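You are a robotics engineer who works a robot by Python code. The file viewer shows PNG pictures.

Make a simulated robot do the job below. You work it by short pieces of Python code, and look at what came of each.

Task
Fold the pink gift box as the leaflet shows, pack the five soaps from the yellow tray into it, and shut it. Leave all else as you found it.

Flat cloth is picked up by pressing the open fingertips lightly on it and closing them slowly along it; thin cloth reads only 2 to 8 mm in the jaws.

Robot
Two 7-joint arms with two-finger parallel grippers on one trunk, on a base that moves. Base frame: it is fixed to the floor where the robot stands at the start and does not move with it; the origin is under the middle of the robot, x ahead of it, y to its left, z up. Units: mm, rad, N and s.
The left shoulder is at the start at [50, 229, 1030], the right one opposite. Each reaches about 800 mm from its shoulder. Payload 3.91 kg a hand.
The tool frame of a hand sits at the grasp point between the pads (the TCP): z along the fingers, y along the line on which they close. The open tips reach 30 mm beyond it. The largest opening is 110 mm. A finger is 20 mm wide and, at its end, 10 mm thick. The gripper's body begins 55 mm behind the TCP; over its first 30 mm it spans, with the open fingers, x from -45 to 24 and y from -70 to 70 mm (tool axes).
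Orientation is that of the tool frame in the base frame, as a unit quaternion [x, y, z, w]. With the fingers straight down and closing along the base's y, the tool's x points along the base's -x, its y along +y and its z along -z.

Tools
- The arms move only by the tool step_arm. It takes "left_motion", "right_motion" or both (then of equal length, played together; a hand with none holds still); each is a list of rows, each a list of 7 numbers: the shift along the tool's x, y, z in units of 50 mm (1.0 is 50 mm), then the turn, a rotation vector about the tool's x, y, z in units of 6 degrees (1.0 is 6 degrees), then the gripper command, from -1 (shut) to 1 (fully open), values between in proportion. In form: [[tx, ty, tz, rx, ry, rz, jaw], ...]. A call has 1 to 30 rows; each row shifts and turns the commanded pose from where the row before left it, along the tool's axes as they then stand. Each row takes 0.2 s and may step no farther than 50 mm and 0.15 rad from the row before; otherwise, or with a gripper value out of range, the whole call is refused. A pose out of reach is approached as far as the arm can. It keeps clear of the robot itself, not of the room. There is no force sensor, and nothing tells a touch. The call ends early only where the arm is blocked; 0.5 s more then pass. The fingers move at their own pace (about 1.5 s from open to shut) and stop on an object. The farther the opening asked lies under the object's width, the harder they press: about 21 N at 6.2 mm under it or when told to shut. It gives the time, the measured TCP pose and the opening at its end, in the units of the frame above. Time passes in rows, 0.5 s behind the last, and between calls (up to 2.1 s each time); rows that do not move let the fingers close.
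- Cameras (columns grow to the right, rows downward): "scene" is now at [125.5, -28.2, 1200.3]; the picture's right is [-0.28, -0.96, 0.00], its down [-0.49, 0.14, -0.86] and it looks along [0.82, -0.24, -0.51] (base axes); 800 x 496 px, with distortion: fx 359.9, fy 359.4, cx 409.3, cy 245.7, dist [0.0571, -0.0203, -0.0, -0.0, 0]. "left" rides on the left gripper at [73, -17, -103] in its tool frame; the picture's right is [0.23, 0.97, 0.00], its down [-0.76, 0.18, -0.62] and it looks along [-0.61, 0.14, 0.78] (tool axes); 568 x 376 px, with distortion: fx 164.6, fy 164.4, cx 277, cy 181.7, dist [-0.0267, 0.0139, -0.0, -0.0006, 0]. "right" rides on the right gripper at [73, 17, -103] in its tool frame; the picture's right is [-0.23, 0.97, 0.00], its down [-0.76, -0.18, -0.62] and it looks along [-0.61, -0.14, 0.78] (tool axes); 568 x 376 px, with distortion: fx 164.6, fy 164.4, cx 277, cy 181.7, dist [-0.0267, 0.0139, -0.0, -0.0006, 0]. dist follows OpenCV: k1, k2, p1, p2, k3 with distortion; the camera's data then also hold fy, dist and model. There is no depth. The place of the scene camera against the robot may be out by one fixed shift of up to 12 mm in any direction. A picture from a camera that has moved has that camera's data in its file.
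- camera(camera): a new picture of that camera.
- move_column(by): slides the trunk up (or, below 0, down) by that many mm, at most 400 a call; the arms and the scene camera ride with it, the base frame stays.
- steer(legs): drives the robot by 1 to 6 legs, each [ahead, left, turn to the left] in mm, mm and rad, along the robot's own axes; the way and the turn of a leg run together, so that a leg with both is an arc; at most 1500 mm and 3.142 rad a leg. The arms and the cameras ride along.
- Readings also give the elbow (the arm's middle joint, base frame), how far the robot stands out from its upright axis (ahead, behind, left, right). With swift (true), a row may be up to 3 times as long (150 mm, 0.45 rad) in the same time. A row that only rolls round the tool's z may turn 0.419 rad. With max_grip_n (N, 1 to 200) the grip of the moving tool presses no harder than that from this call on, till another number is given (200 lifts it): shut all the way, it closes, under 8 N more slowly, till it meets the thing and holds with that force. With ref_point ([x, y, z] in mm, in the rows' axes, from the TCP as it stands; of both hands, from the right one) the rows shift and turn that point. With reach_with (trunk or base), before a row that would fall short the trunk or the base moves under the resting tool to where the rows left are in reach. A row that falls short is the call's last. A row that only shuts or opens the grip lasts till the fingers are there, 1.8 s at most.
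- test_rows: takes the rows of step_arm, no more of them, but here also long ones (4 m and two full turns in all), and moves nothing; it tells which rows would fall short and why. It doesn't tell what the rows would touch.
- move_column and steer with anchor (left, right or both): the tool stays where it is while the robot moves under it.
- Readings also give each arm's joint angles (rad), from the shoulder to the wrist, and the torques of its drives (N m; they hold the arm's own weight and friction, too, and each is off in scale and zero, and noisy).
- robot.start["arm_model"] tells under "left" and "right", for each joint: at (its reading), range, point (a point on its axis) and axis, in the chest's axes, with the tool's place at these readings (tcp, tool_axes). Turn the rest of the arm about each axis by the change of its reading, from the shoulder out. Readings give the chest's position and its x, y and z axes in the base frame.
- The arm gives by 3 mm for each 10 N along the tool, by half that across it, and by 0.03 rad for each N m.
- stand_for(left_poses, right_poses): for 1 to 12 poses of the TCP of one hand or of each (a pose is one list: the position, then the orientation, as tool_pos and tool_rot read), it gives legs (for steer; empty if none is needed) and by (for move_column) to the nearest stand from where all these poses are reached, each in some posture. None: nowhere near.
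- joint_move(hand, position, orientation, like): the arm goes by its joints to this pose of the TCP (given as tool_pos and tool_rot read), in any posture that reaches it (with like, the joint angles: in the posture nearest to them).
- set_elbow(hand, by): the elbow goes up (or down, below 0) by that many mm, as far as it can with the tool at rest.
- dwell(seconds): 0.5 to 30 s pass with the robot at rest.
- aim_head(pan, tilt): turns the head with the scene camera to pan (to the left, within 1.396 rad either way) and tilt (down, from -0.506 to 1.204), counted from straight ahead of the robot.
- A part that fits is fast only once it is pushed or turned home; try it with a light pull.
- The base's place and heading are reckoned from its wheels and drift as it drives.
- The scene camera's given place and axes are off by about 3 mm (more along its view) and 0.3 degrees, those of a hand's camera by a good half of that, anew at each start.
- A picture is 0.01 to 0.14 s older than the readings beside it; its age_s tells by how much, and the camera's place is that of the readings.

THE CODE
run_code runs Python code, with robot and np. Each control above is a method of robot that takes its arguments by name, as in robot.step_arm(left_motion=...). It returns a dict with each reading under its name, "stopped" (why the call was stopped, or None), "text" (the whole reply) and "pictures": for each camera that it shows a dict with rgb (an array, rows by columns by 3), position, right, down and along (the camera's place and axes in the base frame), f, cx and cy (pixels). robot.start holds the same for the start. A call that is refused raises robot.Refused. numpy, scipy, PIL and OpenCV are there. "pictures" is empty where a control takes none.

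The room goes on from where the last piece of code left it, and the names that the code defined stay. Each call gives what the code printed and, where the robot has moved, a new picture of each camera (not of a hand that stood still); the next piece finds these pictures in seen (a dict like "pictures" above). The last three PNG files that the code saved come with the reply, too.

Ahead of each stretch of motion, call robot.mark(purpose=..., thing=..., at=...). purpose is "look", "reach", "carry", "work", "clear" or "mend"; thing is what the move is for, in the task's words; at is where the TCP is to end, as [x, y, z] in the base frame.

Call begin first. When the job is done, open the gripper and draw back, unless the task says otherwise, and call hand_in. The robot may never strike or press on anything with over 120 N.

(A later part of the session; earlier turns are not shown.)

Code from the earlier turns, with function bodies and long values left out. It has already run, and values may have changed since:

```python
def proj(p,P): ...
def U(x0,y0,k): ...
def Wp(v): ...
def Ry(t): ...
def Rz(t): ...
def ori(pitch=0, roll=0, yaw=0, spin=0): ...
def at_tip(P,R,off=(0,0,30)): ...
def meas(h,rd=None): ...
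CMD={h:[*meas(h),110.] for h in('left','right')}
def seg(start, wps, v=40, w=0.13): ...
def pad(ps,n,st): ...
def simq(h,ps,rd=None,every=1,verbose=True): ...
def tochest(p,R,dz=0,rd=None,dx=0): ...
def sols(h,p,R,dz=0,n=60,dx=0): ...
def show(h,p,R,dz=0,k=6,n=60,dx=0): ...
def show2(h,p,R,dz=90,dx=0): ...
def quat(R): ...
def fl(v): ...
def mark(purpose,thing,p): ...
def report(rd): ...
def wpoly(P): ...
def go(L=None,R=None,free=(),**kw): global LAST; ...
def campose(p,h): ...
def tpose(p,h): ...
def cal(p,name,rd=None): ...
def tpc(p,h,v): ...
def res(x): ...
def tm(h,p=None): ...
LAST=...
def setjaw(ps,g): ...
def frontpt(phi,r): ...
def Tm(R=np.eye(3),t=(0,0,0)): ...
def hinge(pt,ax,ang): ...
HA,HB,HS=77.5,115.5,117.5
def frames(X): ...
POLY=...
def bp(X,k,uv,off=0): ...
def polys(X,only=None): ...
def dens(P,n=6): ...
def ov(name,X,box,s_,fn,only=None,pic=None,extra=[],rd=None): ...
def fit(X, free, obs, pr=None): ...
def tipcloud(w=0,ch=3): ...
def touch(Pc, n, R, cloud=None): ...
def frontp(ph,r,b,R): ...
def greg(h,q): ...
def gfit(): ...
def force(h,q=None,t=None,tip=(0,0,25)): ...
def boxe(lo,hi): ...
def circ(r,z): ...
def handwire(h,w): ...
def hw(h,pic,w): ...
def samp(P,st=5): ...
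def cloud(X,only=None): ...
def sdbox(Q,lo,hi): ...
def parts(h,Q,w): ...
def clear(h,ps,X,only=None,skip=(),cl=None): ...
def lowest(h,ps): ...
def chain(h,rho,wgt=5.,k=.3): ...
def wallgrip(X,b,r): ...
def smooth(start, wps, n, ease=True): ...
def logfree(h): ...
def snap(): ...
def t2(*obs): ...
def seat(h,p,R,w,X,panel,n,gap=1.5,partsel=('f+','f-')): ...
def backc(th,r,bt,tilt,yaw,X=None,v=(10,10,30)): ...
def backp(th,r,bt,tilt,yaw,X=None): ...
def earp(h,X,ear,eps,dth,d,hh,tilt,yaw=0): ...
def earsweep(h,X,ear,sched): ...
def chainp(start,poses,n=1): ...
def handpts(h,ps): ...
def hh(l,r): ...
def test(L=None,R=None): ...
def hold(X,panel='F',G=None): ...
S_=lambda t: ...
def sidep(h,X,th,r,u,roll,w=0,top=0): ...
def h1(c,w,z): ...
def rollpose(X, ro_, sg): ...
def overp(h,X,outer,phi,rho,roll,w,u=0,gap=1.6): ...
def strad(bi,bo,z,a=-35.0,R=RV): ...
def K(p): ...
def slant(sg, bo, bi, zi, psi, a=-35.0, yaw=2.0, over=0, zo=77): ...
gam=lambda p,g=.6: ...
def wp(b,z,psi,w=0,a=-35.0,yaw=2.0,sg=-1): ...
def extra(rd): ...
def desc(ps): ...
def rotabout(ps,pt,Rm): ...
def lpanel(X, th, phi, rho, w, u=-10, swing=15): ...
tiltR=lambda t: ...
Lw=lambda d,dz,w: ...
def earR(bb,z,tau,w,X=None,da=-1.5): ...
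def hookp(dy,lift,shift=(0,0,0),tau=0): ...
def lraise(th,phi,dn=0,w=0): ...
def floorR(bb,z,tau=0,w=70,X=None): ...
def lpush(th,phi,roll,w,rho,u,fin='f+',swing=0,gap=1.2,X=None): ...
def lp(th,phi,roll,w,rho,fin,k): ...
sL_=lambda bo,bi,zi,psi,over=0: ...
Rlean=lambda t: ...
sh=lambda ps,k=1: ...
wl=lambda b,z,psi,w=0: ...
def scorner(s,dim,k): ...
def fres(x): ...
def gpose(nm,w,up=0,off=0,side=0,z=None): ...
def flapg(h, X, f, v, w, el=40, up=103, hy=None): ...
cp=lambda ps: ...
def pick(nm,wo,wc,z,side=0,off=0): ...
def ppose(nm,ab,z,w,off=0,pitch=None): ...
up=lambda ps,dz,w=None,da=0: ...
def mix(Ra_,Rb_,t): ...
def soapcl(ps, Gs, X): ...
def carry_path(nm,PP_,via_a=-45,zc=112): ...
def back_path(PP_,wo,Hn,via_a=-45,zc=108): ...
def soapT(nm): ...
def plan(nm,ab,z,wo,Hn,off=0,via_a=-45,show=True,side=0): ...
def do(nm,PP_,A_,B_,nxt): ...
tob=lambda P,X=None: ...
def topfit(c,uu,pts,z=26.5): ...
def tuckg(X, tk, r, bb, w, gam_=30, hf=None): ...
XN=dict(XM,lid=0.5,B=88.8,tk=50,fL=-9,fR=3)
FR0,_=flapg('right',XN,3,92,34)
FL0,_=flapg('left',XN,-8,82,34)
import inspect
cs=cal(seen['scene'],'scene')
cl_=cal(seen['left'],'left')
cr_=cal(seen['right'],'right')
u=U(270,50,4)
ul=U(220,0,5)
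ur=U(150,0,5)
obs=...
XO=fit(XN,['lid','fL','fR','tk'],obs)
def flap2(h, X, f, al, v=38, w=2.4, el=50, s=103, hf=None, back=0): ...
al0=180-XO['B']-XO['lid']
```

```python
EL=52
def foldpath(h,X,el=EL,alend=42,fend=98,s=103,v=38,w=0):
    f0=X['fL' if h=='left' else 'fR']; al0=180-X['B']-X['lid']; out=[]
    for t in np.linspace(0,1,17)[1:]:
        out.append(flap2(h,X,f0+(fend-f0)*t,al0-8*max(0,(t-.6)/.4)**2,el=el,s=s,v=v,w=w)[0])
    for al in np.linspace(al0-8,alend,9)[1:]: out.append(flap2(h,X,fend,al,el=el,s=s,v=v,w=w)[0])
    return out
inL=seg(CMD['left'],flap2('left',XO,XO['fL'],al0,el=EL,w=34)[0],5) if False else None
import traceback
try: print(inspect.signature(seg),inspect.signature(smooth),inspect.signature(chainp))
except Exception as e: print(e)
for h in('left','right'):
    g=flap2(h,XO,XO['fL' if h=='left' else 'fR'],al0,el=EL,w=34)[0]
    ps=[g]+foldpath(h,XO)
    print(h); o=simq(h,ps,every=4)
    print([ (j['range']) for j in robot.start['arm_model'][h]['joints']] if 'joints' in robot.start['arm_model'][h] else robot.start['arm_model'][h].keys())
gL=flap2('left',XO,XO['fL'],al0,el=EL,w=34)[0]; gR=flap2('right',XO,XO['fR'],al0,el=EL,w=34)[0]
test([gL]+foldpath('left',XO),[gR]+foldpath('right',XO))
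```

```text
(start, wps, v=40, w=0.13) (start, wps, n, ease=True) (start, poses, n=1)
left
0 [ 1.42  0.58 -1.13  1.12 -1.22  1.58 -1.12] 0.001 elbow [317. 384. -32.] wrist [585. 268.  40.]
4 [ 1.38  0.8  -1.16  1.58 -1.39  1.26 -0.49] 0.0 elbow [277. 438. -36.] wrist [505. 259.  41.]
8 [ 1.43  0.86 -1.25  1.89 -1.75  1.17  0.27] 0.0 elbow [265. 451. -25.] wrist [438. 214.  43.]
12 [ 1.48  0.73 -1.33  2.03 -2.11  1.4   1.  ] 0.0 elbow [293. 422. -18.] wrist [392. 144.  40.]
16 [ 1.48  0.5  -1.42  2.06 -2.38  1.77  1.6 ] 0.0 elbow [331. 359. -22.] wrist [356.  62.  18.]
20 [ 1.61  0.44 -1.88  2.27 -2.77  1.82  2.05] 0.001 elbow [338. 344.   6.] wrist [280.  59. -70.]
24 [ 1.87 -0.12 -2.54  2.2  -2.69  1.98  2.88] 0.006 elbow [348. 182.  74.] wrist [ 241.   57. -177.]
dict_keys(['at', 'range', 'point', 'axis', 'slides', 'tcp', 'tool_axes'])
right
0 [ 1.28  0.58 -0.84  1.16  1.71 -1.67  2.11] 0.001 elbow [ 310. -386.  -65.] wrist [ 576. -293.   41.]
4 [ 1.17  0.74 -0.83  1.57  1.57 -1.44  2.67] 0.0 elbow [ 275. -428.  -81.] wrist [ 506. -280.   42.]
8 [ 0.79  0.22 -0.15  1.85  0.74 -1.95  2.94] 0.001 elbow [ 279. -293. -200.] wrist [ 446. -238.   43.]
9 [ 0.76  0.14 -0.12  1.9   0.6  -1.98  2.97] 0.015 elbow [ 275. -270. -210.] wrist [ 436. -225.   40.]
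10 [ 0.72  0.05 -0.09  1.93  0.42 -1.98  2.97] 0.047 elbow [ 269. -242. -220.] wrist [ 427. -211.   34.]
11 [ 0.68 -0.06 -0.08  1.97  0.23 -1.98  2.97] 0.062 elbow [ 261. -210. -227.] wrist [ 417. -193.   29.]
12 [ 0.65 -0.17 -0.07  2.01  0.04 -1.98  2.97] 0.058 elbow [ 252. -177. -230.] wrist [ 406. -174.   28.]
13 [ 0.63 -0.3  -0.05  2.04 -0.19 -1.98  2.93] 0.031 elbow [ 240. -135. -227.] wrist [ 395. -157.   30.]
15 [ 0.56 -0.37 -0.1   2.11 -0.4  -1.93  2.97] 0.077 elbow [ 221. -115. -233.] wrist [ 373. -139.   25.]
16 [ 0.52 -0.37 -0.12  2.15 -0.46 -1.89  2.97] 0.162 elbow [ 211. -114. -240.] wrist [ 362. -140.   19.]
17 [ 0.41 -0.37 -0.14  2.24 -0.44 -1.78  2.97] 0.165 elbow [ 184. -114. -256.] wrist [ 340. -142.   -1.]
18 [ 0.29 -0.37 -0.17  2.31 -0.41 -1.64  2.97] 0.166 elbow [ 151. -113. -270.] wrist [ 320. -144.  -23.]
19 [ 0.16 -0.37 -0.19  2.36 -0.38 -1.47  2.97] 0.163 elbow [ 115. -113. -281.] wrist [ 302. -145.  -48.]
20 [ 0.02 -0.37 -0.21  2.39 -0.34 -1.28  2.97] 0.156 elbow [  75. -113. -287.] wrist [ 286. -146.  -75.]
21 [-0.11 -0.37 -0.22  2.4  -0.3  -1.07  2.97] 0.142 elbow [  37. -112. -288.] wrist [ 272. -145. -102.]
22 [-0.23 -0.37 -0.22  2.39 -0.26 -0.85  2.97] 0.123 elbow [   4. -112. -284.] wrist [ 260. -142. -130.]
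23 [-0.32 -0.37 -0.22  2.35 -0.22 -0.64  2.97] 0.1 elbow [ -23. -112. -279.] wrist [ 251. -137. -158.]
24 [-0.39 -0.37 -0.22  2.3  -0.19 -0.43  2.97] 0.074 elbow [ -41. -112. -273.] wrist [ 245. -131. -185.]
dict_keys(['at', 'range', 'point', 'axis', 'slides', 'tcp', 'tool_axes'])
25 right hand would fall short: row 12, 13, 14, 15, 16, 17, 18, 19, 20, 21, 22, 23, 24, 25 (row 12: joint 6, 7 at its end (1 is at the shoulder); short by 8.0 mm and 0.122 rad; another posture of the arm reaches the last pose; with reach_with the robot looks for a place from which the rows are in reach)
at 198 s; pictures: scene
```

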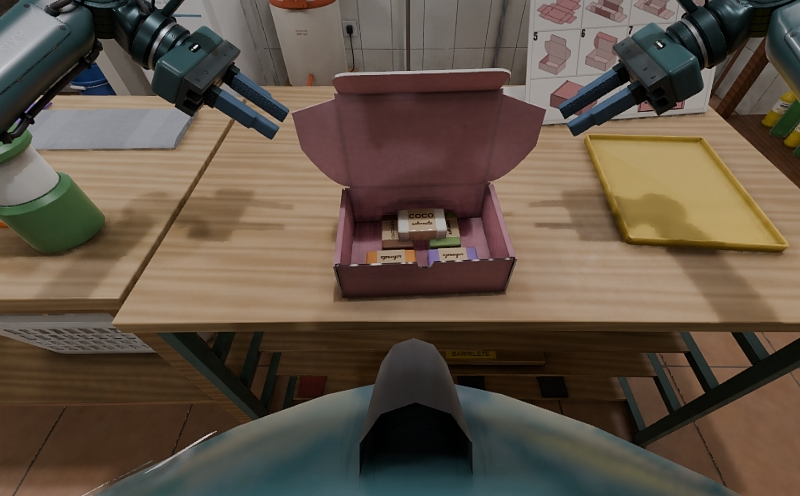

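```python
SC,VC=110.7,31.6
def flappush(h,X,f,al,hy,w,el=40,sc=SC,vc=VC):
    # outer finger's upper tip corner on the flap's outer face; the hand does not turn with the lid
    sg=1 if h=='left' else -1; n_='L' if sg>0 else 'R'
    Xe=dict(X,lid=180-al-X['B'],**{'f'+n_:f}); T=frames(Xe)['f'+n_]
    R=Rz(sg*hy)@ori(roll=-sg*(90-el),yaw=X['yaw'],spin=sg*90)
    sy=np.sign(R[0,1])      # side of the back finger
    c=(T@[150+sc,sg*(108+vc),-1.3,1])[:3]
    return (c-R@np.array([10,sy*max(w,2.6)/2,30]),R,w),Xe
CS=[(8,60,59),(16,63,58),(24,67,56),(32,72,52),(40,77,47),(44,82,42),(44,87,36),(44,92,31),(44,96,26),(44,100,22),(44,103,19),(44,104,18)]
PA={};PB={};PC={};PD={}
for h in('left','right'):
    k='fL' if h=='left' else 'fR'; f0=XO[k]
    g=flapg(h,XO,f0,38,34)[0]
    a=smooth(CMD[h],[g],5)
    a=[(p,R,w) for (p,R,_),w in zip(a,(34,34,30,24,14))]+[(g[0],g[1],0)]*2
    PA[h]=a
    ts=np.array([.04,.12,.23,.35,.47,.59,.7,.8,.89,.96,1])
    PB[h]=[flapg(h,XO,f0+(58-f0)*t,38,0)[0] for t in ts]
    PC[h]=[flappush(h,XO,f,al0,hy,w)[0] for w,f,hy in CS]
    PD[h]=[flappush(h,XO,104,al,18,44)[0] for al in np.linspace(al0,30,11)[1:]]
    print(h,'x up?',g[1][2,0].round(2))
    for ps in a: print(' A',desc(ps),clear(h,ps,XO)[:2])
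    print(' B end',PB[h][-1][0].round(1),'C at 58',flappush(h,XO,58,al0,58,0)[0][0].round(1))
    for w,f,hy in CS:
        ps,Xe=flappush(h,XO,f,al0,hy,w); print(' C',f,ps[0].round(1),clear(h,ps,Xe)[:3])
    for al in(80,70,60,50,40,30,25):
        ps,Xe=flappush(h,XO,104,al,18,44); Xe[k]=98; print(' D',al,ps[0].round(1),clear(h,ps,Xe)[:4],lowest(h,ps))
test(PA['left']+PB['left']+PC['left'],PA['right']+PB['right']+PC['right'])
test(PA['left']+PB['left']+PC['left']+PD['left'],PA['right']+PB['right']+PC['right']+PD['right'])
o=simq('right',PA['right']+PB['right']+PC['right']+PD['right'],every=4)
o=simq('left',PA['left']+PB['left']+PC['left']+PD['left'],every=4)
```

```text
L'), (12.2, 'f+', 'fL')]
 A ([74.7, 130.7, 177.6], 'roll', np.float64(-49.8), 'w', 14) [(6.6, 'f-', 'fL'), (6.9, 'f+', 'fL')]
 A ([74.7, 130.7, 177.6], 'roll', np.float64(-49.8), 'w', 0) [(-0.4, 'f-', 'fL'), (-0.1, 'f+', 'fL')]
 A ([74.7, 130.7, 177.6], 'roll', np.float64(-49.8), 'w', 0) [(-0.4, 'f-', 'fL'), (-0.1, 'f+', 'fL')]
 B end [ 17.1 122.8 197.6] C at 58 [ 17.2 122.8 197.5]
 C 60 [ 15.2 119.1 197.6] [(1.4, 'f-', 'fL'), (6.2, 'f+', 'fL'), (31.6, 'f-', 'lid')]
 C 63 [ 12.6 114.6 197.6] [(1.6, 'f-', 'fL'), (12.0, 'f+', 'fL'), (31.6, 'f-', 'lid')]
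 C 67 [  9.9 110.2 197.6] [(1.9, 'f-', 'fL'), (16.7, 'f+', 'fL'), (31.3, 'f-', 'lid')]
 C 72 [  7.  106.5 197.6] [(2.1, 'f-', 'fL'), (20.0, 'f+', 'fL'), (30.2, 'f-', 'lid')]
 C 77 [  4.2 103.7 197.6] [(2.1, 'f-', 'fL'), (23.1, 'f+', 'fL'), (28.4, 'f-', 'lid')]
 C 82 [  2.8 102.6 197.6] [(2.1, 'f-', 'fL'), (22.7, 'f+', 'fL'), (26.7, 'f-', 'lid')]
 C 87 [  3.3 103.7 197.6] [(2.0, 'f-', 'fL'), (18.6, 'f+', 'fL'), (25.0, 'f-', 'lid')]
 C 92 [  4.2 104.  197.6] [(1.9, 'f-', 'fL'), (15.7, 'f+', 'fL'), (23.7, 'f-', 'lid')]
 C 96 [  5.6 104.7 197.6] [(1.8, 'f-', 'fL'), (13.9, 'f+', 'fL'), (22.7, 'f-', 'lid')]
 C 100 [  7.  104.8 197.6] [(1.6, 'f-', 'fL'), (12.9, 'f+', 'fL'), (22.1, 'f-', 'lid')]
 C 103 [  8.3 104.9 197.6] [(1.5, 'f-', 'fL'), (12.6, 'f+', 'fL'), (21.7, 'f-', 'lid')]
 C 104 [  8.8 104.9 197.6] [(1.4, 'f-', 'fL'), (12.6, 'f+', 'fL'), (21.6, 'f-', 'lid')]
 D 80 [-11.9 103.9 190. ] [(-0.7, 'f-', 'fL'), (12.6, 'f+', 'fL'), (21.8, 'f-', 'lid'), (37.7, 'f-', 'tk')] {'body': 195, 'cam': 299, 'wrist': 260, 'tip': np.float64(163.1)}
 D 70 [-29.1 103.1 179.8] [(-0.6, 'f-', 'fL'), (12.8, 'f+', 'fL'), (22.0, 'f-', 'lid'), (38.0, 'f-', 'tk')] {'body': 185, 'cam': 289, 'wrist': 250, 'tip': np.float64(152.9)}
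 D 60 [-44.3 102.4 166.8] [(-0.5, 'f-', 'fL'), (13.9, 'f+', 'fL'), (21.5, 'f-', 'lid'), (37.8, 'f+', 'tk')] {'body': 172, 'cam': 276, 'wrist': 237, 'tip': np.float64(139.8)}
 D 50 [-57.  101.8 151.3] [(-0.4, 'f-', 'fL'), (16.5, 'f+', 'fL'), (20.7, 'f-', 'lid'), (29.4, 'f+', 'tk')] {'body': 157, 'cam': 260, 'wrist': 221, 'tip': np.float64(124.3)}
 D 40 [-66.8 101.3 133.8] [(-0.3, 'f-', 'fL'), (20.2, 'f-', 'lid'), (20.4, 'f+', 'fL'), (20.4, 'f+', 'tk')] {'body': 139, 'cam': 243, 'wrist': 204, 'tip': np.float64(106.9)}
 D 30 [-73.5 101.  114.9] [(-0.3, 'f-', 'fL'), (11.5, 'f+', 'tk'), (11.7, 'f-', 'sL'), (11.8, 'f-', 'iL')] {'body': 120, 'cam': 224, 'wrist': 185, 'tip': np.float64(88.0)}
 D 25 [-75.5 100.9 105.1] [(-0.3, 'f-', 'fL'), (1.9, 'f-', 'sL'), (2.3, 'f-', 'iL'), (2.8, 'f-', 'oL')] {'body': 110, 'cam': 214, 'wrist': 175, 'tip': np.float64(78.2)}
right x up? 0.77
 A ([79.9, -202.6, 177.8], 'roll', np.float64(50.0), 'w', 34) [(18.1, 'f+', 'fR'), (21.8, 'f-', 'fR')]
 A ([80.4, -188.6, 177.8], 'roll', np.float64(50.0), 'w', 34) [(15.3, 'f+', 'fR'), (18.6, 'f-', 'fR')]
 A ([80.8, -175.5, 177.8], 'roll', np.float64(50.0), 'w', 30) [(13.8, 'f+', 'fR'), (15.8, 'f-', 'fR')]
 A ([81.2, -165.9, 177.8], 'roll', np.float64(50.0), 'w', 24) [(11.3, 'f+', 'fR'), (12.2, 'f-', 'fR')]
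 A ([81.3, -160.8, 177.8], 'roll', np.float64(50.0), 'w', 14) [(6.6, 'f+', 'fR'), (6.9, 'f-', 'fR')]
 A ([81.3, -160.8, 177.8], 'roll', np.float64(50.0), 'w', 0) [(-0.4, 'f+', 'fR'), (-0.0, 'f-', 'fR')]
 A ([81.3, -160.8, 177.8], 'roll', np.float64(50.0), 'w', 0) [(-0.4, 'f+', 'fR'), (-0.0, 'f-', 'fR')]
 B end [  30.4 -157.5  197.6] C at 58 [  30.5 -157.5  197.5]
 C 60 [  28.1 -153.9  197.6] [(1.3, 'f+', 'fR'), (6.2, 'f-', 'fR'), (31.6, 'f+', 'lid')]
 C 63 [  25.1 -149.7  197.6] [(1.4, 'f+', 'fR'), (12.0, 'f-', 'fR'), (31.6, 'f+', 'lid')]
 C 67 [  22.  -145.6  197.6] [(1.5, 'f+', 'fR'), (16.7, 'f-', 'fR'), (31.3, 'f+', 'lid')]
 C 72 [  18.8 -142.2  197.6] [(1.7, 'f+', 'fR'), (20.0, 'f-', 'fR'), (30.2, 'f+', 'lid')]
 C 77 [  15.7 -139.6  197.6] [(1.8, 'f+', 'fR'), (23.1, 'f-', 'fR'), (28.4, 'f+', 'lid')]
 C 82 [  14.2 -138.7  197.6] [(1.9, 'f+', 'fR'), (22.7, 'f-', 'fR'), (26.7, 'f+', 'lid')]
 C 87 [  14.8 -139.7  197.6] [(1.9, 'f+', 'fR'), (18.6, 'f-', 'fR'), (25.0, 'f+', 'lid')]
 C 92 [  15.7 -139.9  197.6] [(1.9, 'f+', 'fR'), (15.7, 'f-', 'fR'), (23.7, 'f+', 'lid')]
 C 96 [  17.2 -140.6  197.6] [(1.9, 'f+', 'fR'), (13.9, 'f-', 'fR'), (22.7, 'f+', 'lid')]
 C 100 [  18.7 -140.5  197.6] [(1.9, 'f+', 'fR'), (12.9, 'f-', 'fR'), (22.1, 'f+', 'lid')]
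 C 103 [  19.9 -140.4  197.6] [(1.7, 'f+', 'fR'), (12.6, 'f-', 'fR'), (21.8, 'f+', 'lid')]
 C 104 [  20.4 -140.4  197.6] [(1.6, 'f+', 'fR'), (12.6, 'f-', 'fR'), (21.6, 'f+', 'lid')]
 D 80 [  -0.3 -141.4  190. ] [(-0.2, 'f+', 'fR'), (12.6, 'f-', 'fR'), (21.7, 'f+', 'lid'), (37.7, 'f+', 'tk')] {'body': 195, 'cam': 299, 'wrist': 260, 'tip': np.float64(163.1)}
 D 70 [ -17.5 -142.2  179.8] [(0.1, 'f+', 'fR'), (12.8, 'f-', 'fR'), (22.1, 'f+', 'lid'), (38.0, 'f+', 'tk')] {'body': 185, 'cam': 289, 'wrist': 250, 'tip': np.float64(152.9)}
 D 60 [ -32.7 -142.9  166.8] [(-0.0, 'f+', 'fR'), (13.9, 'f-', 'fR'), (21.5, 'f+', 'lid'), (37.8, 'f+', 'tk')] {'body': 172, 'cam': 276, 'wrist': 237, 'tip': np.float64(139.8)}
 D 50 [ -45.4 -143.5  151.3] [(0.5, 'f+', 'fR'), (16.5, 'f-', 'fR'), (20.7, 'f+', 'lid'), (29.4, 'f-', 'tk')] {'body': 157, 'cam': 260, 'wrist': 221, 'tip': np.float64(124.3)}
 D 40 [ -55.2 -144.   133.8] [(-0.1, 'f+', 'fR'), (20.2, 'f+', 'lid'), (20.4, 'f-', 'fR'), (20.4, 'f-', 'tk')] {'body': 139, 'cam': 243, 'wrist': 204, 'tip': np.float64(106.9)}
 D 30 [ -61.9 -144.3  114.9] [(-0.0, 'f+', 'fR'), (11.5, 'f-', 'tk'), (11.8, 'f+', 'iR'), (11.8, 'f+', 'sR')] {'body': 120, 'cam': 224, 'wrist': 185, 'tip': np.float64(88.0)}
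 D 25 [ -63.9 -144.4  105.1] [(0.3, 'f+', 'fR'), (2.2, 'f+', 'sR'), (2.3, 'f+', 'iR'), (2.8, 'f+', 'oR')] {'body': 110, 'cam': 214, 'wrist': 175, 'tip': np.float64(78.2)}
30 every row is in reach
40 every row is in reach
0 [ 1.17  0.67 -0.72  1.12  1.85 -1.64  1.98] 0.0 elbow [ 287. -412.  -85.] wrist [ 569. -369.    9.]
4 [ 1.17  0.61 -0.74  1.15  1.82 -1.6   2.03] 0.0 elbow [ 298. -394.  -88.] wrist [ 574. -327.    9.]
8 [ 1.11  0.67 -0.72  1.3   1.8  -1.5   2.17] 0.0 elbow [ 282. -412.  -97.] wrist [ 550. -326.    9.]
12 [ 0.98  0.87 -0.73  1.78  1.52 -1.15  2.82] 0.0 elbow [ 234. -456. -105.] wrist [ 460. -295.    9.]
16 [ 0.61  0.16 -0.05  2.03  0.64 -1.77  2.94] 0.0 elbow [ 241. -276. -241.] wrist [ 405. -244.    9.]
20 [ 0.59  0.11 -0.07  2.07  0.59 -1.8   2.95] 0.0 elbow [ 238. -262. -245.] wrist [ 395. -229.    9.]
24 [ 0.64  0.15 -0.01  1.95  0.89 -1.86  2.7 ] 0.0 elbow [ 249. -274. -234.] wrist [ 424. -258.    9.]
28 [ 0.73  0.17  0.    1.75  1.09 -1.93  2.47] 0.0 elbow [ 268. -283. -215.] wrist [ 469. -277.    9.]
32 [ 0.63  0.18  0.03  1.88  1.12 -1.96  2.49] 0.001 elbow [ 245. -285. -236.] wrist [ 438. -279.   -5.]
36 [ 0.46  0.18  0.05  2.02  1.12 -1.94  2.47] 0.001 elbow [ 203. -287. -264.] wrist [ 404. -281.  -40.]
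39 [ 0.34  0.19  0.06  2.05  1.1  -1.88  2.4 ] 0.001 elbow [ 171. -288. -280.] wrist [ 389. -281.  -73.]
0 [ 1.32  0.66 -1.03  1.07 -1.09  1.56 -1.26] 0.0 elbow [299. 407. -53.] wrist [585. 335.   8.]
4 [ 1.32  0.62 -1.04  1.1  -1.1   1.53 -1.22] 0.0 elbow [307. 394. -55.] wrist [586. 301.   8.]
8 [ 1.28  0.71 -1.04  1.29 -1.13  1.38 -1.05] 0.0 elbow [289. 418. -61.] wrist [557. 302.   9.]
12 [ 1.26  0.96 -1.14  1.84 -1.54  0.92 -0.21] 0.0 elbow [236. 472. -52.] wrist [449. 269.   9.]
16 [ 1.29  0.92 -1.22  2.1  -2.15  1.05  0.67] 0.0 elbow [246. 465. -48.] wrist [386. 206.   9.]
20 [ 1.3   0.89 -1.22  2.14 -2.21  1.09  0.75] 0.001 elbow [255. 457. -50.] wrist [376. 189.   9.]
24 [ 1.31  0.94 -1.22  2.04 -1.81  0.9   0.21] 0.0 elbow [243. 469. -45.] wrist [403. 220.   9.]
28 [ 1.29  0.91 -1.19  1.86 -1.42  0.94 -0.35] 0.0 elbow [249. 463. -49.] wrist [446. 243.   9.]
32 [ 1.25  0.98 -1.2   1.99 -1.45  0.89 -0.31] 0.0 elbow [231. 476. -52.] wrist [415. 243.  -6.]
36 [ 1.17  1.05 -1.24  2.12 -1.56  0.8  -0.25] 0.0 elbow [211. 488. -61.] wrist [381. 241. -40.]
39 [ 1.1   1.07 -1.29  2.15 -1.64  0.72 -0.25] 0.0 elbow [201. 491. -71.] wrist [366. 240. -74.]
at 198 s; pictures: scene
```

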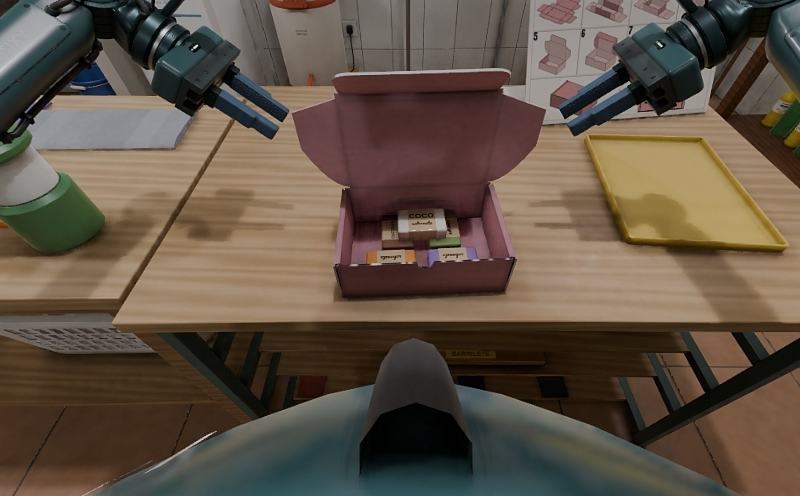

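```python
mark('reach','pink gift box: lid side flaps',PA['right'][-1][0])
rd=go(L=PA['left'],R=PA['right'])
wl,wr=rd['left_gripper_width'],rd['right_gripper_width']; print(wl,wr,force('left'),force('right'))
if 1.2<wl<4.5 and 1.2<wr<4.5 and not rd['stopped']:
    ts=np.array([.04,.12,.22,.33,.44,.54,.63,.71,.78,.85,.91,.96,1])
    for h in('left','right'):
        f0=XO['fL' if h=='left' else 'fR']; PB[h]=[flapg(h,XO,f0+(58-f0)*t,38,0)[0] for t in ts]
    mark('work','pink gift box: fold the lid side flaps in',PB['right'][-1][0])
    rd=go(L=PB['left'],R=PB['right']); print(force('left'),force('right'),rd['right_elbow'])
```

```text
t 199.8 stopped None
left tcp [ 75.7 153.3 198.4] err [-1.7 -0.3  1.4] rot [-0.1  0.3 -0.3] w 2.4 q [ 1.32  0.62 -1.04  1.1  -1.1   1.54 -1.22] tau [13.37, 0.59, 4.79, 3.3, 0.33, -0.42, -0.25]
right tcp [  80.4 -182.1  197.5] err [-1.4  1.7  0.4] rot [0.  0.3 0.2] w 2.3 q [ 1.19  0.61 -0.77  1.15  1.85 -1.59  2.03] tau [15.67, 1.8, 5.66, 2.61, 0.63, 0.22, -0.14]
2.4 2.3 [ 1.7 -0.2 -2.4] [ 0.  -0.6  1.7]
t 202.8 stopped None
left tcp [ 17.4 124.1 198.1] err [0.3 1.3 0.4] rot [ 0.  -0.3 -0. ] w 2.4 q [ 1.26  0.9  -1.17  2.12 -2.21  1.11  0.73] tau [8.26, 0.58, 4.95, 2.79, 0.23, -0.3, -0.19]
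right tcp [  28.9 -158.3  195.5] err [-1.5 -0.8 -2.2] rot [ 0.2 -0.4  0.7] w 2.1 q [ 0.6   0.2  -0.1   2.05  0.64 -1.74  3.  ] tau [11.7, 1.89, 2.76, 3.93, -0.12, 0.98, 0.02]
[-0.2 -1.1 -3.4] [ 0.9 -1.   2.7] [409.5, -333.8, 871.6]
at 203 s; pictures: scene, right, left
```

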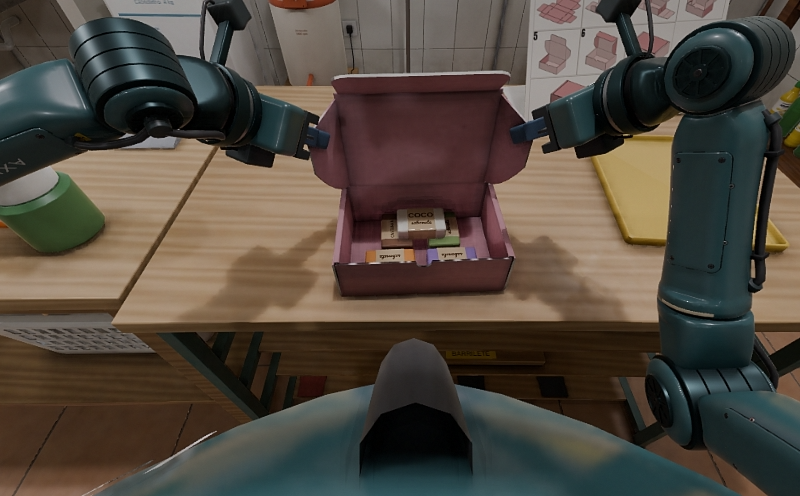

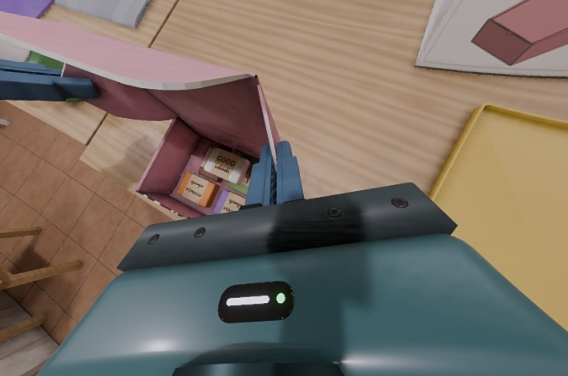

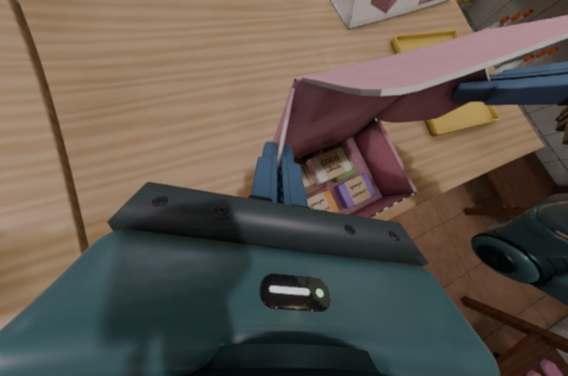

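```python
XP=dict(XO,fL=57,fR=57)
ov('scene',XP,(270,50,570,310),4,'a.png')
ov('left',XP,(250,20,530,230),4,'b.png')
ov('right',XP,(40,30,320,230),4,'c.png')
```

```text
at 203 s; pictures: a.png, b.png, c.png
```

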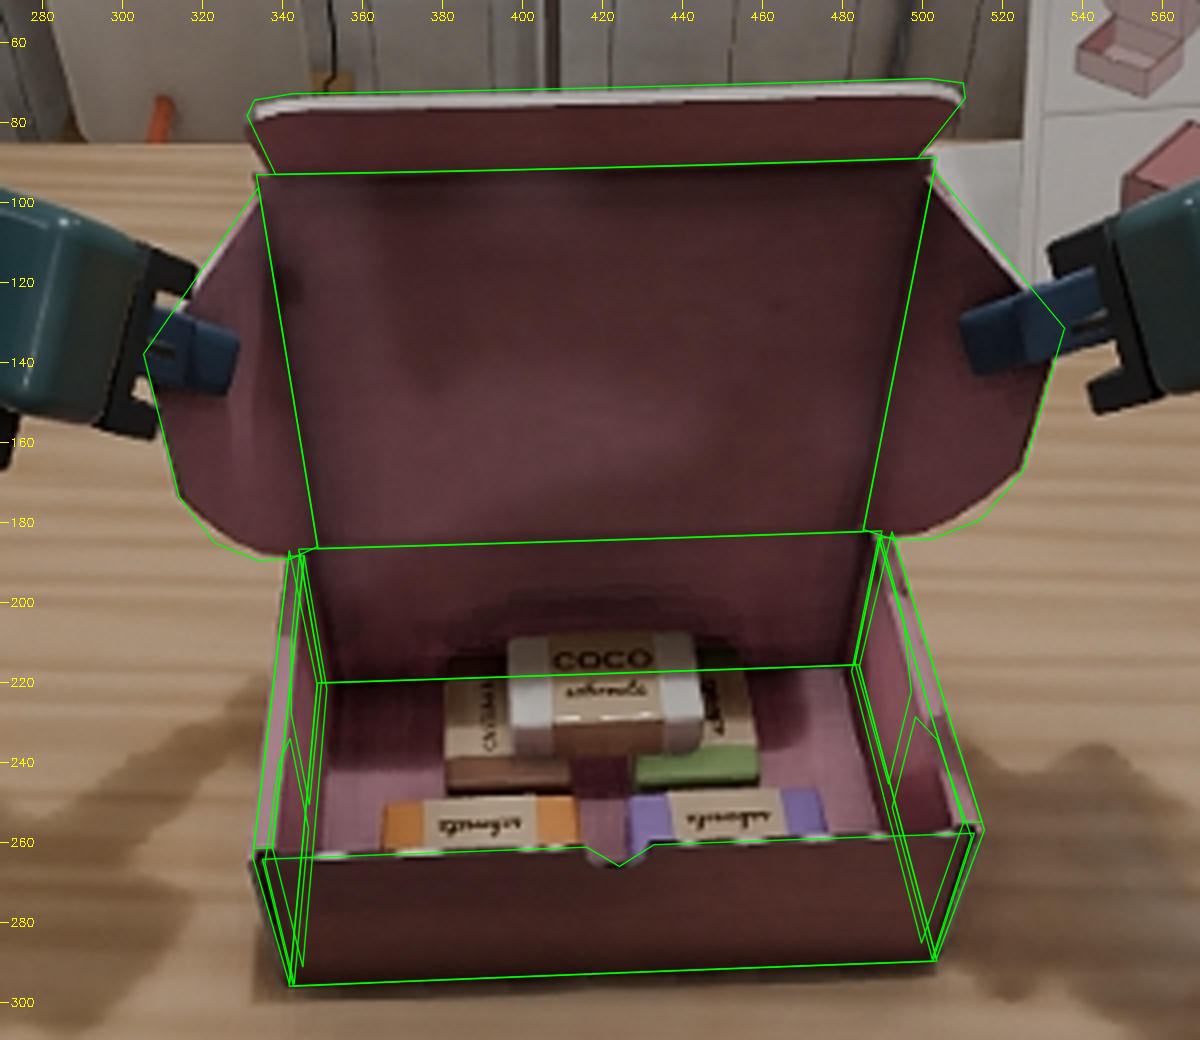

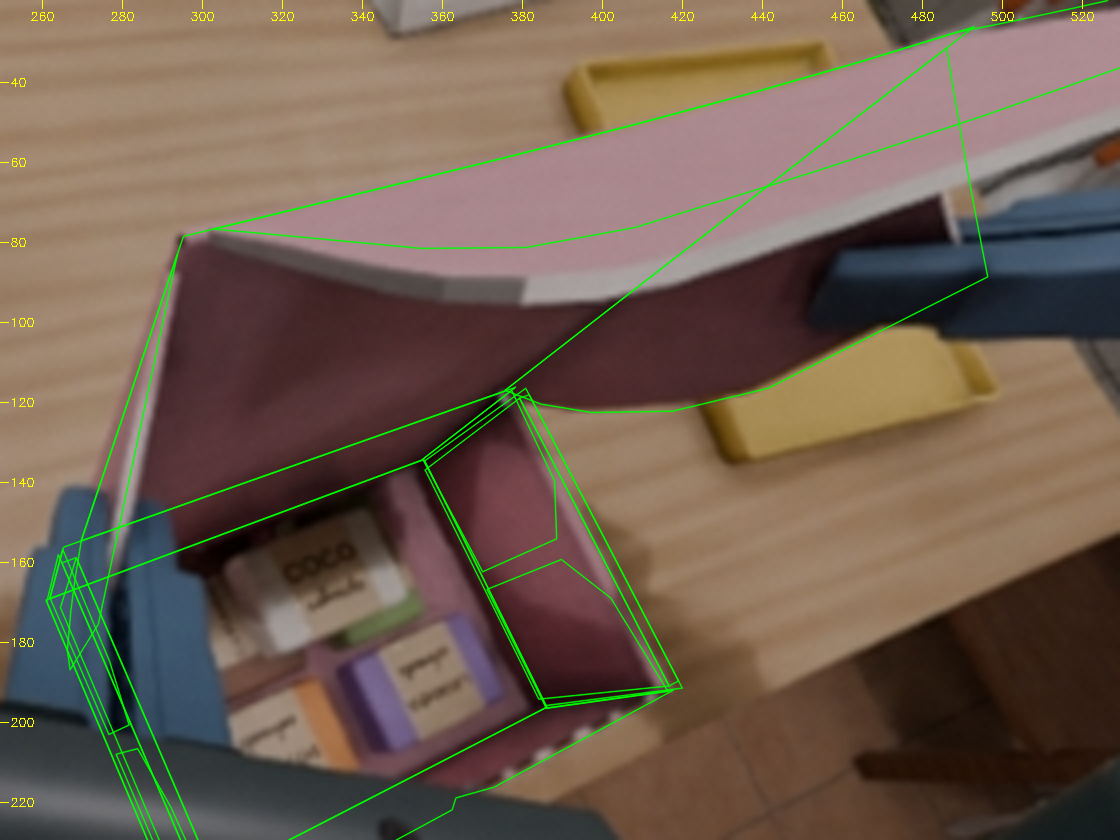

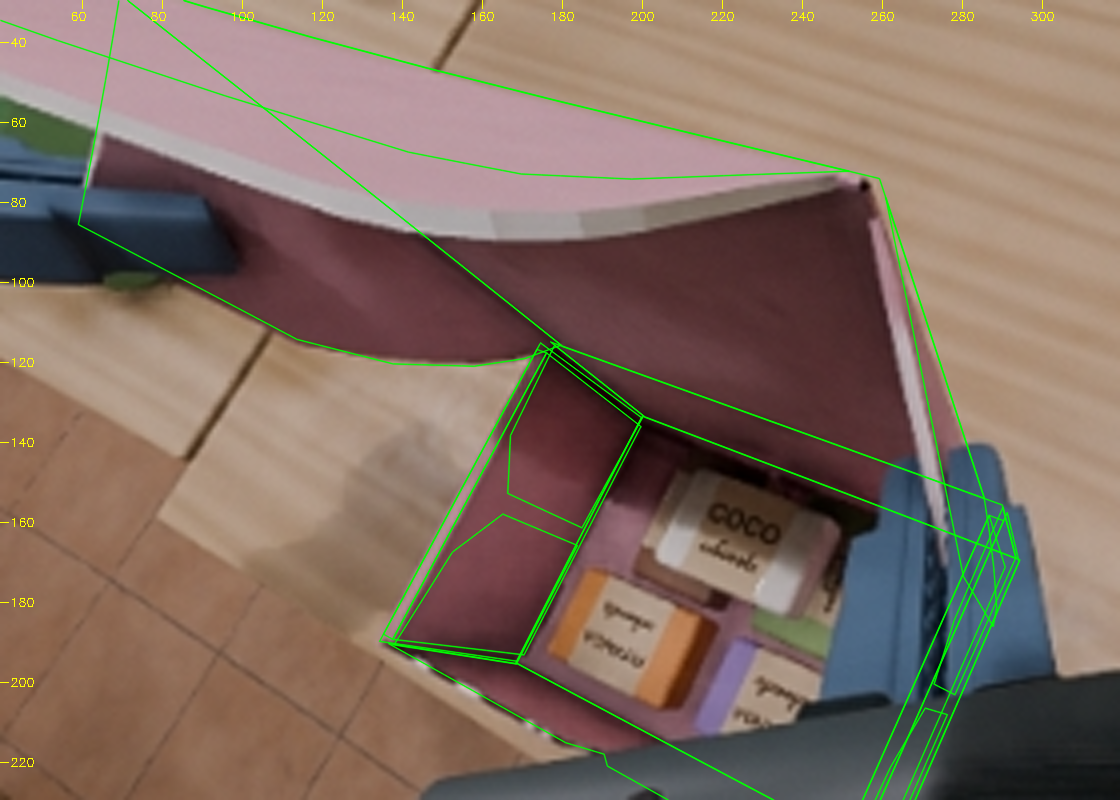

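```python
XP=dict(XO,b=XO['b']+.7,tk=52)
CS=[(7,60,58),(14,63,57),(22,67,55),(30,72,51),(38,77,46),(44,82,41),(44,87,36),(44,92,31),(44,96,26),(44,100,22),(44,102,19),(44,103,18)]
for h in('left','right'): PC[h]=[flappush(h,XP,f,al0,hy,w)[0] for w,f,hy in CS]
mark('work','pink gift box: fold the lid side flaps in',PC['right'][-1][0])
rd=go(L=PC['left'],R=PC['right']); print(force('left'),force('right'))
```

```text
t 205.7 stopped None
left tcp [  8.5 108.  198.5] err [-0.2  1.9  0.8] rot [-0.1  0.2  0.2] w 43.9 q [ 1.25  0.9  -1.13  1.85 -1.41  0.98 -0.38] tau [10.7, -1.05, 6.32, 3.82, 0.72, -1.0, -0.2]
right tcp [  20.  -140.1  197.2] err [-0.4  0.2 -0.5] rot [-0.   0.1 -0. ] w 44.1 q [ 0.74  0.32 -0.14  1.74  1.25 -1.79  2.52] tau [12.31, 0.98, 1.54, 3.34, 0.76, 0.35, -0.16]
[ 0.7 -4.6 -0.7] [-0.9  2.9 -0.6]
at 206 s; pictures: scene, right, left
```

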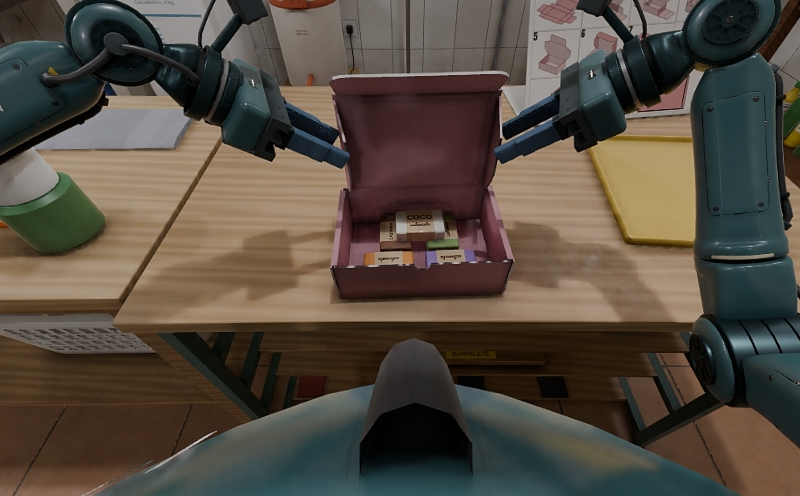

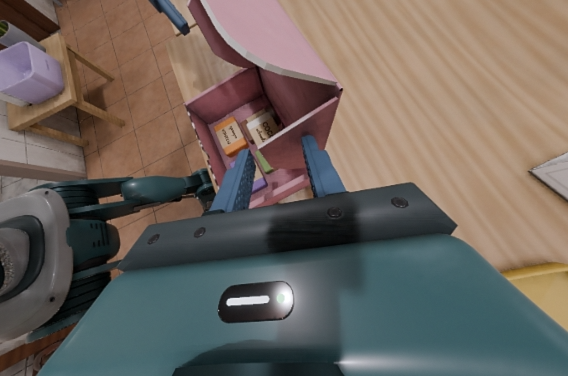

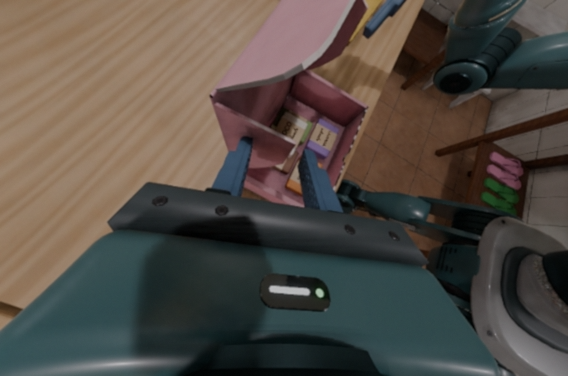

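```python
XQ=dict(XP,fL=97,fR=97)
ov('scene',XQ,(270,50,570,310),4,'a.png')
ov('left',XQ,(190,0,400,215),5,'b.png')
ov('right',XQ,(160,0,370,215),5,'c.png')
```

```text
at 206 s; pictures: a.png, b.png, c.png
```

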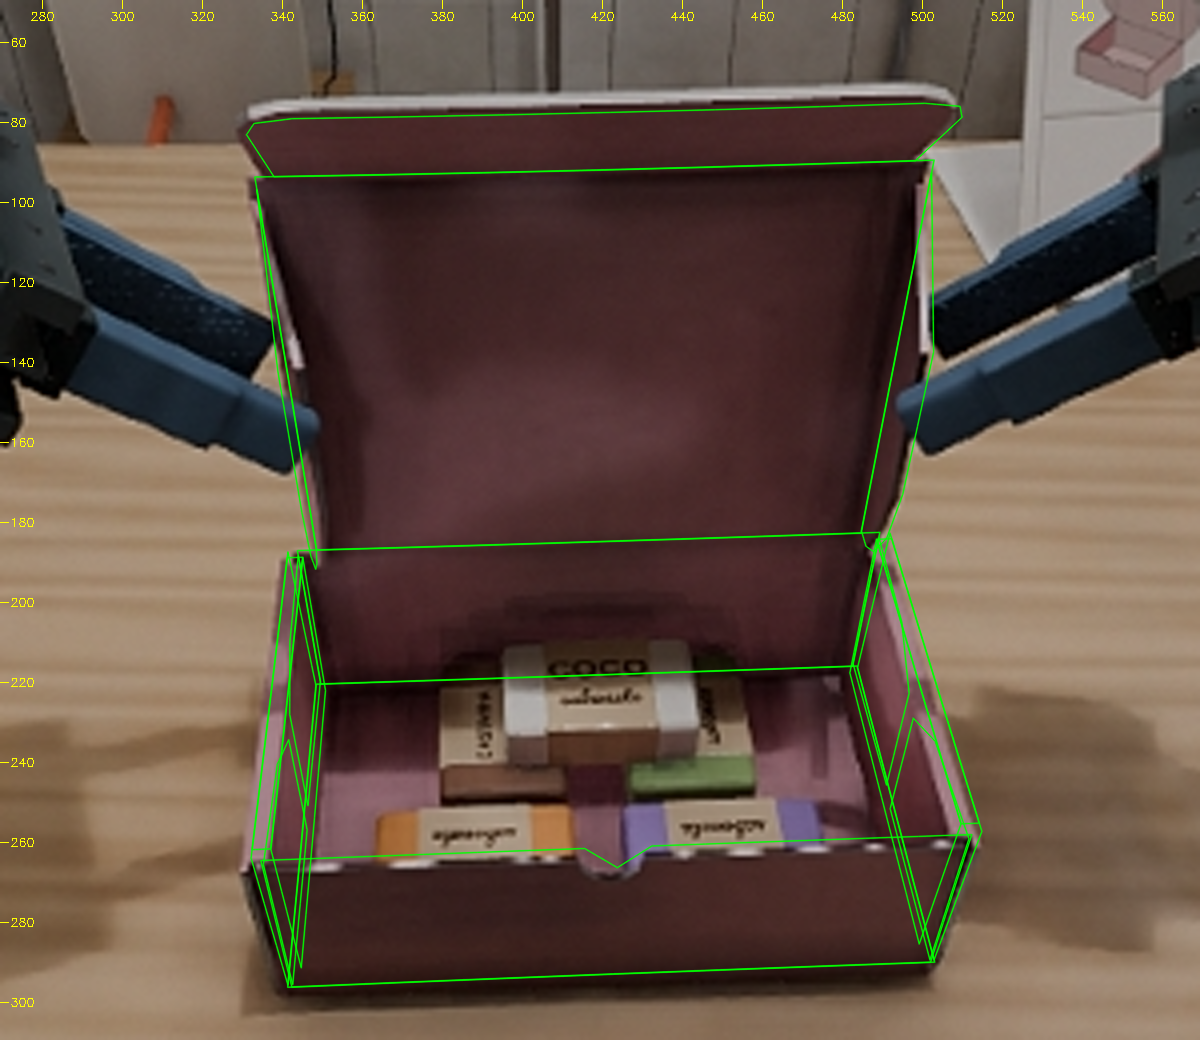

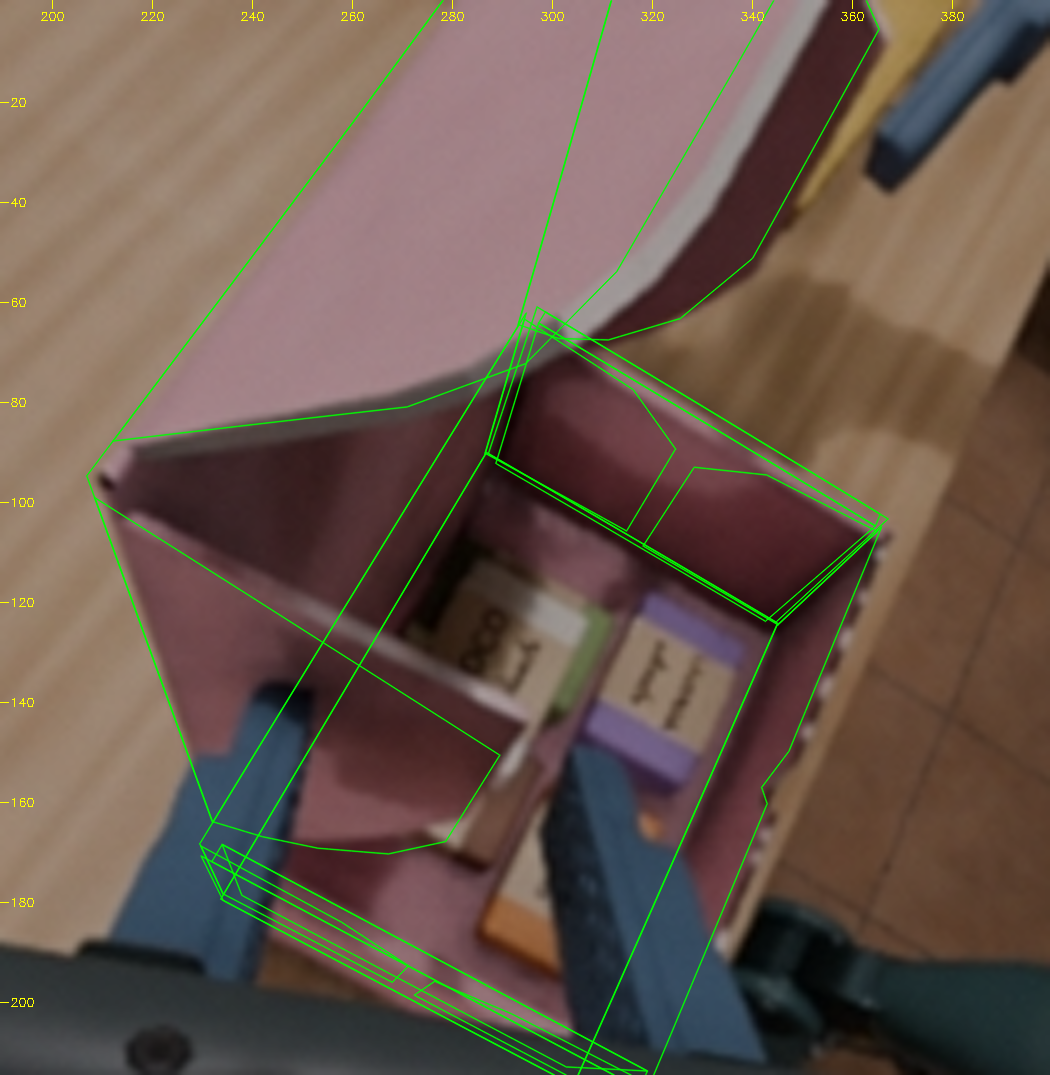

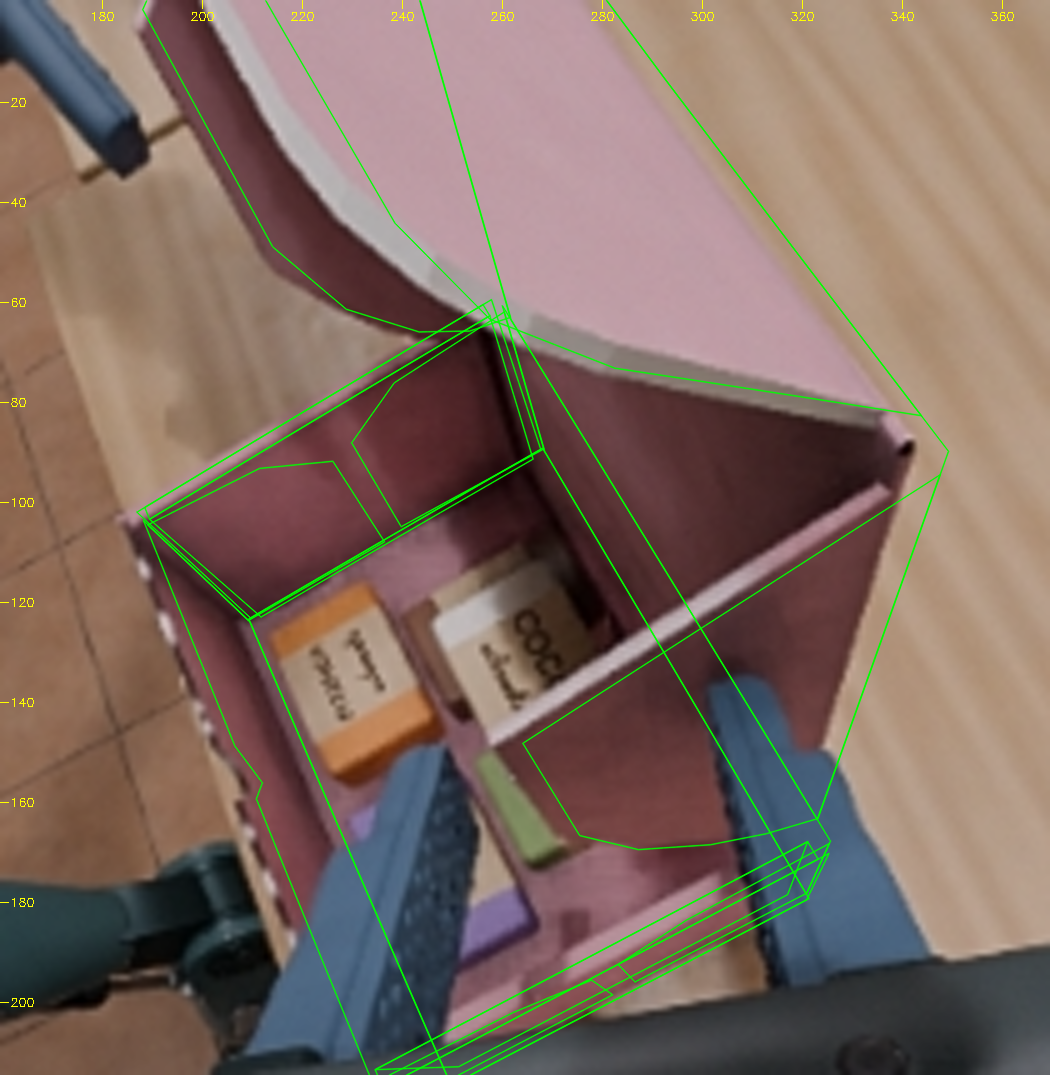

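```python
cs=cal(seen['scene'],'scene'); cl_=cal(seen['left'],'left'); cr_=cal(seen['right'],'right')
u=U(270,50,4); ul=U(190,0,5); ur=U(160,0,5)
print(POLY['F'])
FW=POLY['F']
obs=[(cs,'fL',(268,171),u(298,366)),(cs,'fR',(268,-171),u(925,350)),(cs,'lid',(298,108),u(252,181)),(cs,'lid',(298,-108),u(925,162)),
 (cs,'tk',(363,0),u(604,96)),(cl_,'fL',(268,171),ul(525,720)),(cr_,'fR',(268,-171),ur(493,740)),(cl_,'lid',(298,108),ul(103,478)),(cr_,'lid',(298,-108),ur(907,440)),
 (cl_,'fR',(268,-171),ul(888,38)),(cr_,'fL',(268,171),ur(138,24))]
uF=min(p[0] for p in FW)
obs+=[(cs,'F',(uF,115),u(250,872)),(cs,'F',(uF,-115),u(966,843)),(cl_,'F',(uF,-115),ul(886,540)),(cr_,'F',(uF,115),ur(131,524))]
XQ=fit(XQ,['a','b','yaw','lid','fL','fR','tk'],obs)
def contact(h,X,ps=None):
    p,R=(ps or meas(h))[:2]; w=44; sy=np.sign(R[0,1]); c=p+R@np.array([10,sy*w/2,30]); k='fL' if h=='left' else 'fR'
    q=np.linalg.inv(frames(X)[k])@np.r_[c,1]; return c.round(1),round(q[0]-150,1),round(abs(q[1])-108,1),round(q[2],1)
for h in('left','right'): print(h,contact(h,XQ),contact(h,XQ,CMD[h]))
ov('left',XQ,(190,0,400,215),5,'b.png')
ov('right',XQ,(160,0,370,215),5,'c.png')
```

```text
[(-77.5, -116), (-149.6, -116), (-149.6, -11), (-139, 0), (-149.6, 11), (-149.6, 116), (-77.5, 116)]
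{'a': np.float64(-10.6), 'b': np.float64(-16.2), 'yaw': np.float64(2.5), 'lid': np.float64(-0.8), 'fL': np.float64(105.0), 'fR': np.float64(97.7), 'tk': np.float64(48.8)} res [ 0.1  0.7  0.5  1.2 -1.  -0.2  1.2  0.6 -0.2  0.  -0.3  0.6  0.5 -0.7 -1.7  3.4  2.1  2.6  0.5  0.1  1.3  0.2  1.2 -0.1 -0.2  1.2  0.9  0.1  0.1 -0.1]
left (array([ 39.5,  88.4, 186.8]), np.float64(111.0), np.float64(28.9), np.float64(-1.8)) (array([ 39.7,  86.4, 186. ]), np.float64(110.3), np.float64(29.3), np.float64(0.2))
right (array([  48.9, -117.5,  185.4]), np.float64(109.8), np.float64(28.2), np.float64(0.4)) (array([  49.3, -117.7,  186. ]), np.float64(110.3), np.float64(27.8), np.float64(0.2))
at 206 s; pictures: b.png, c.png
```

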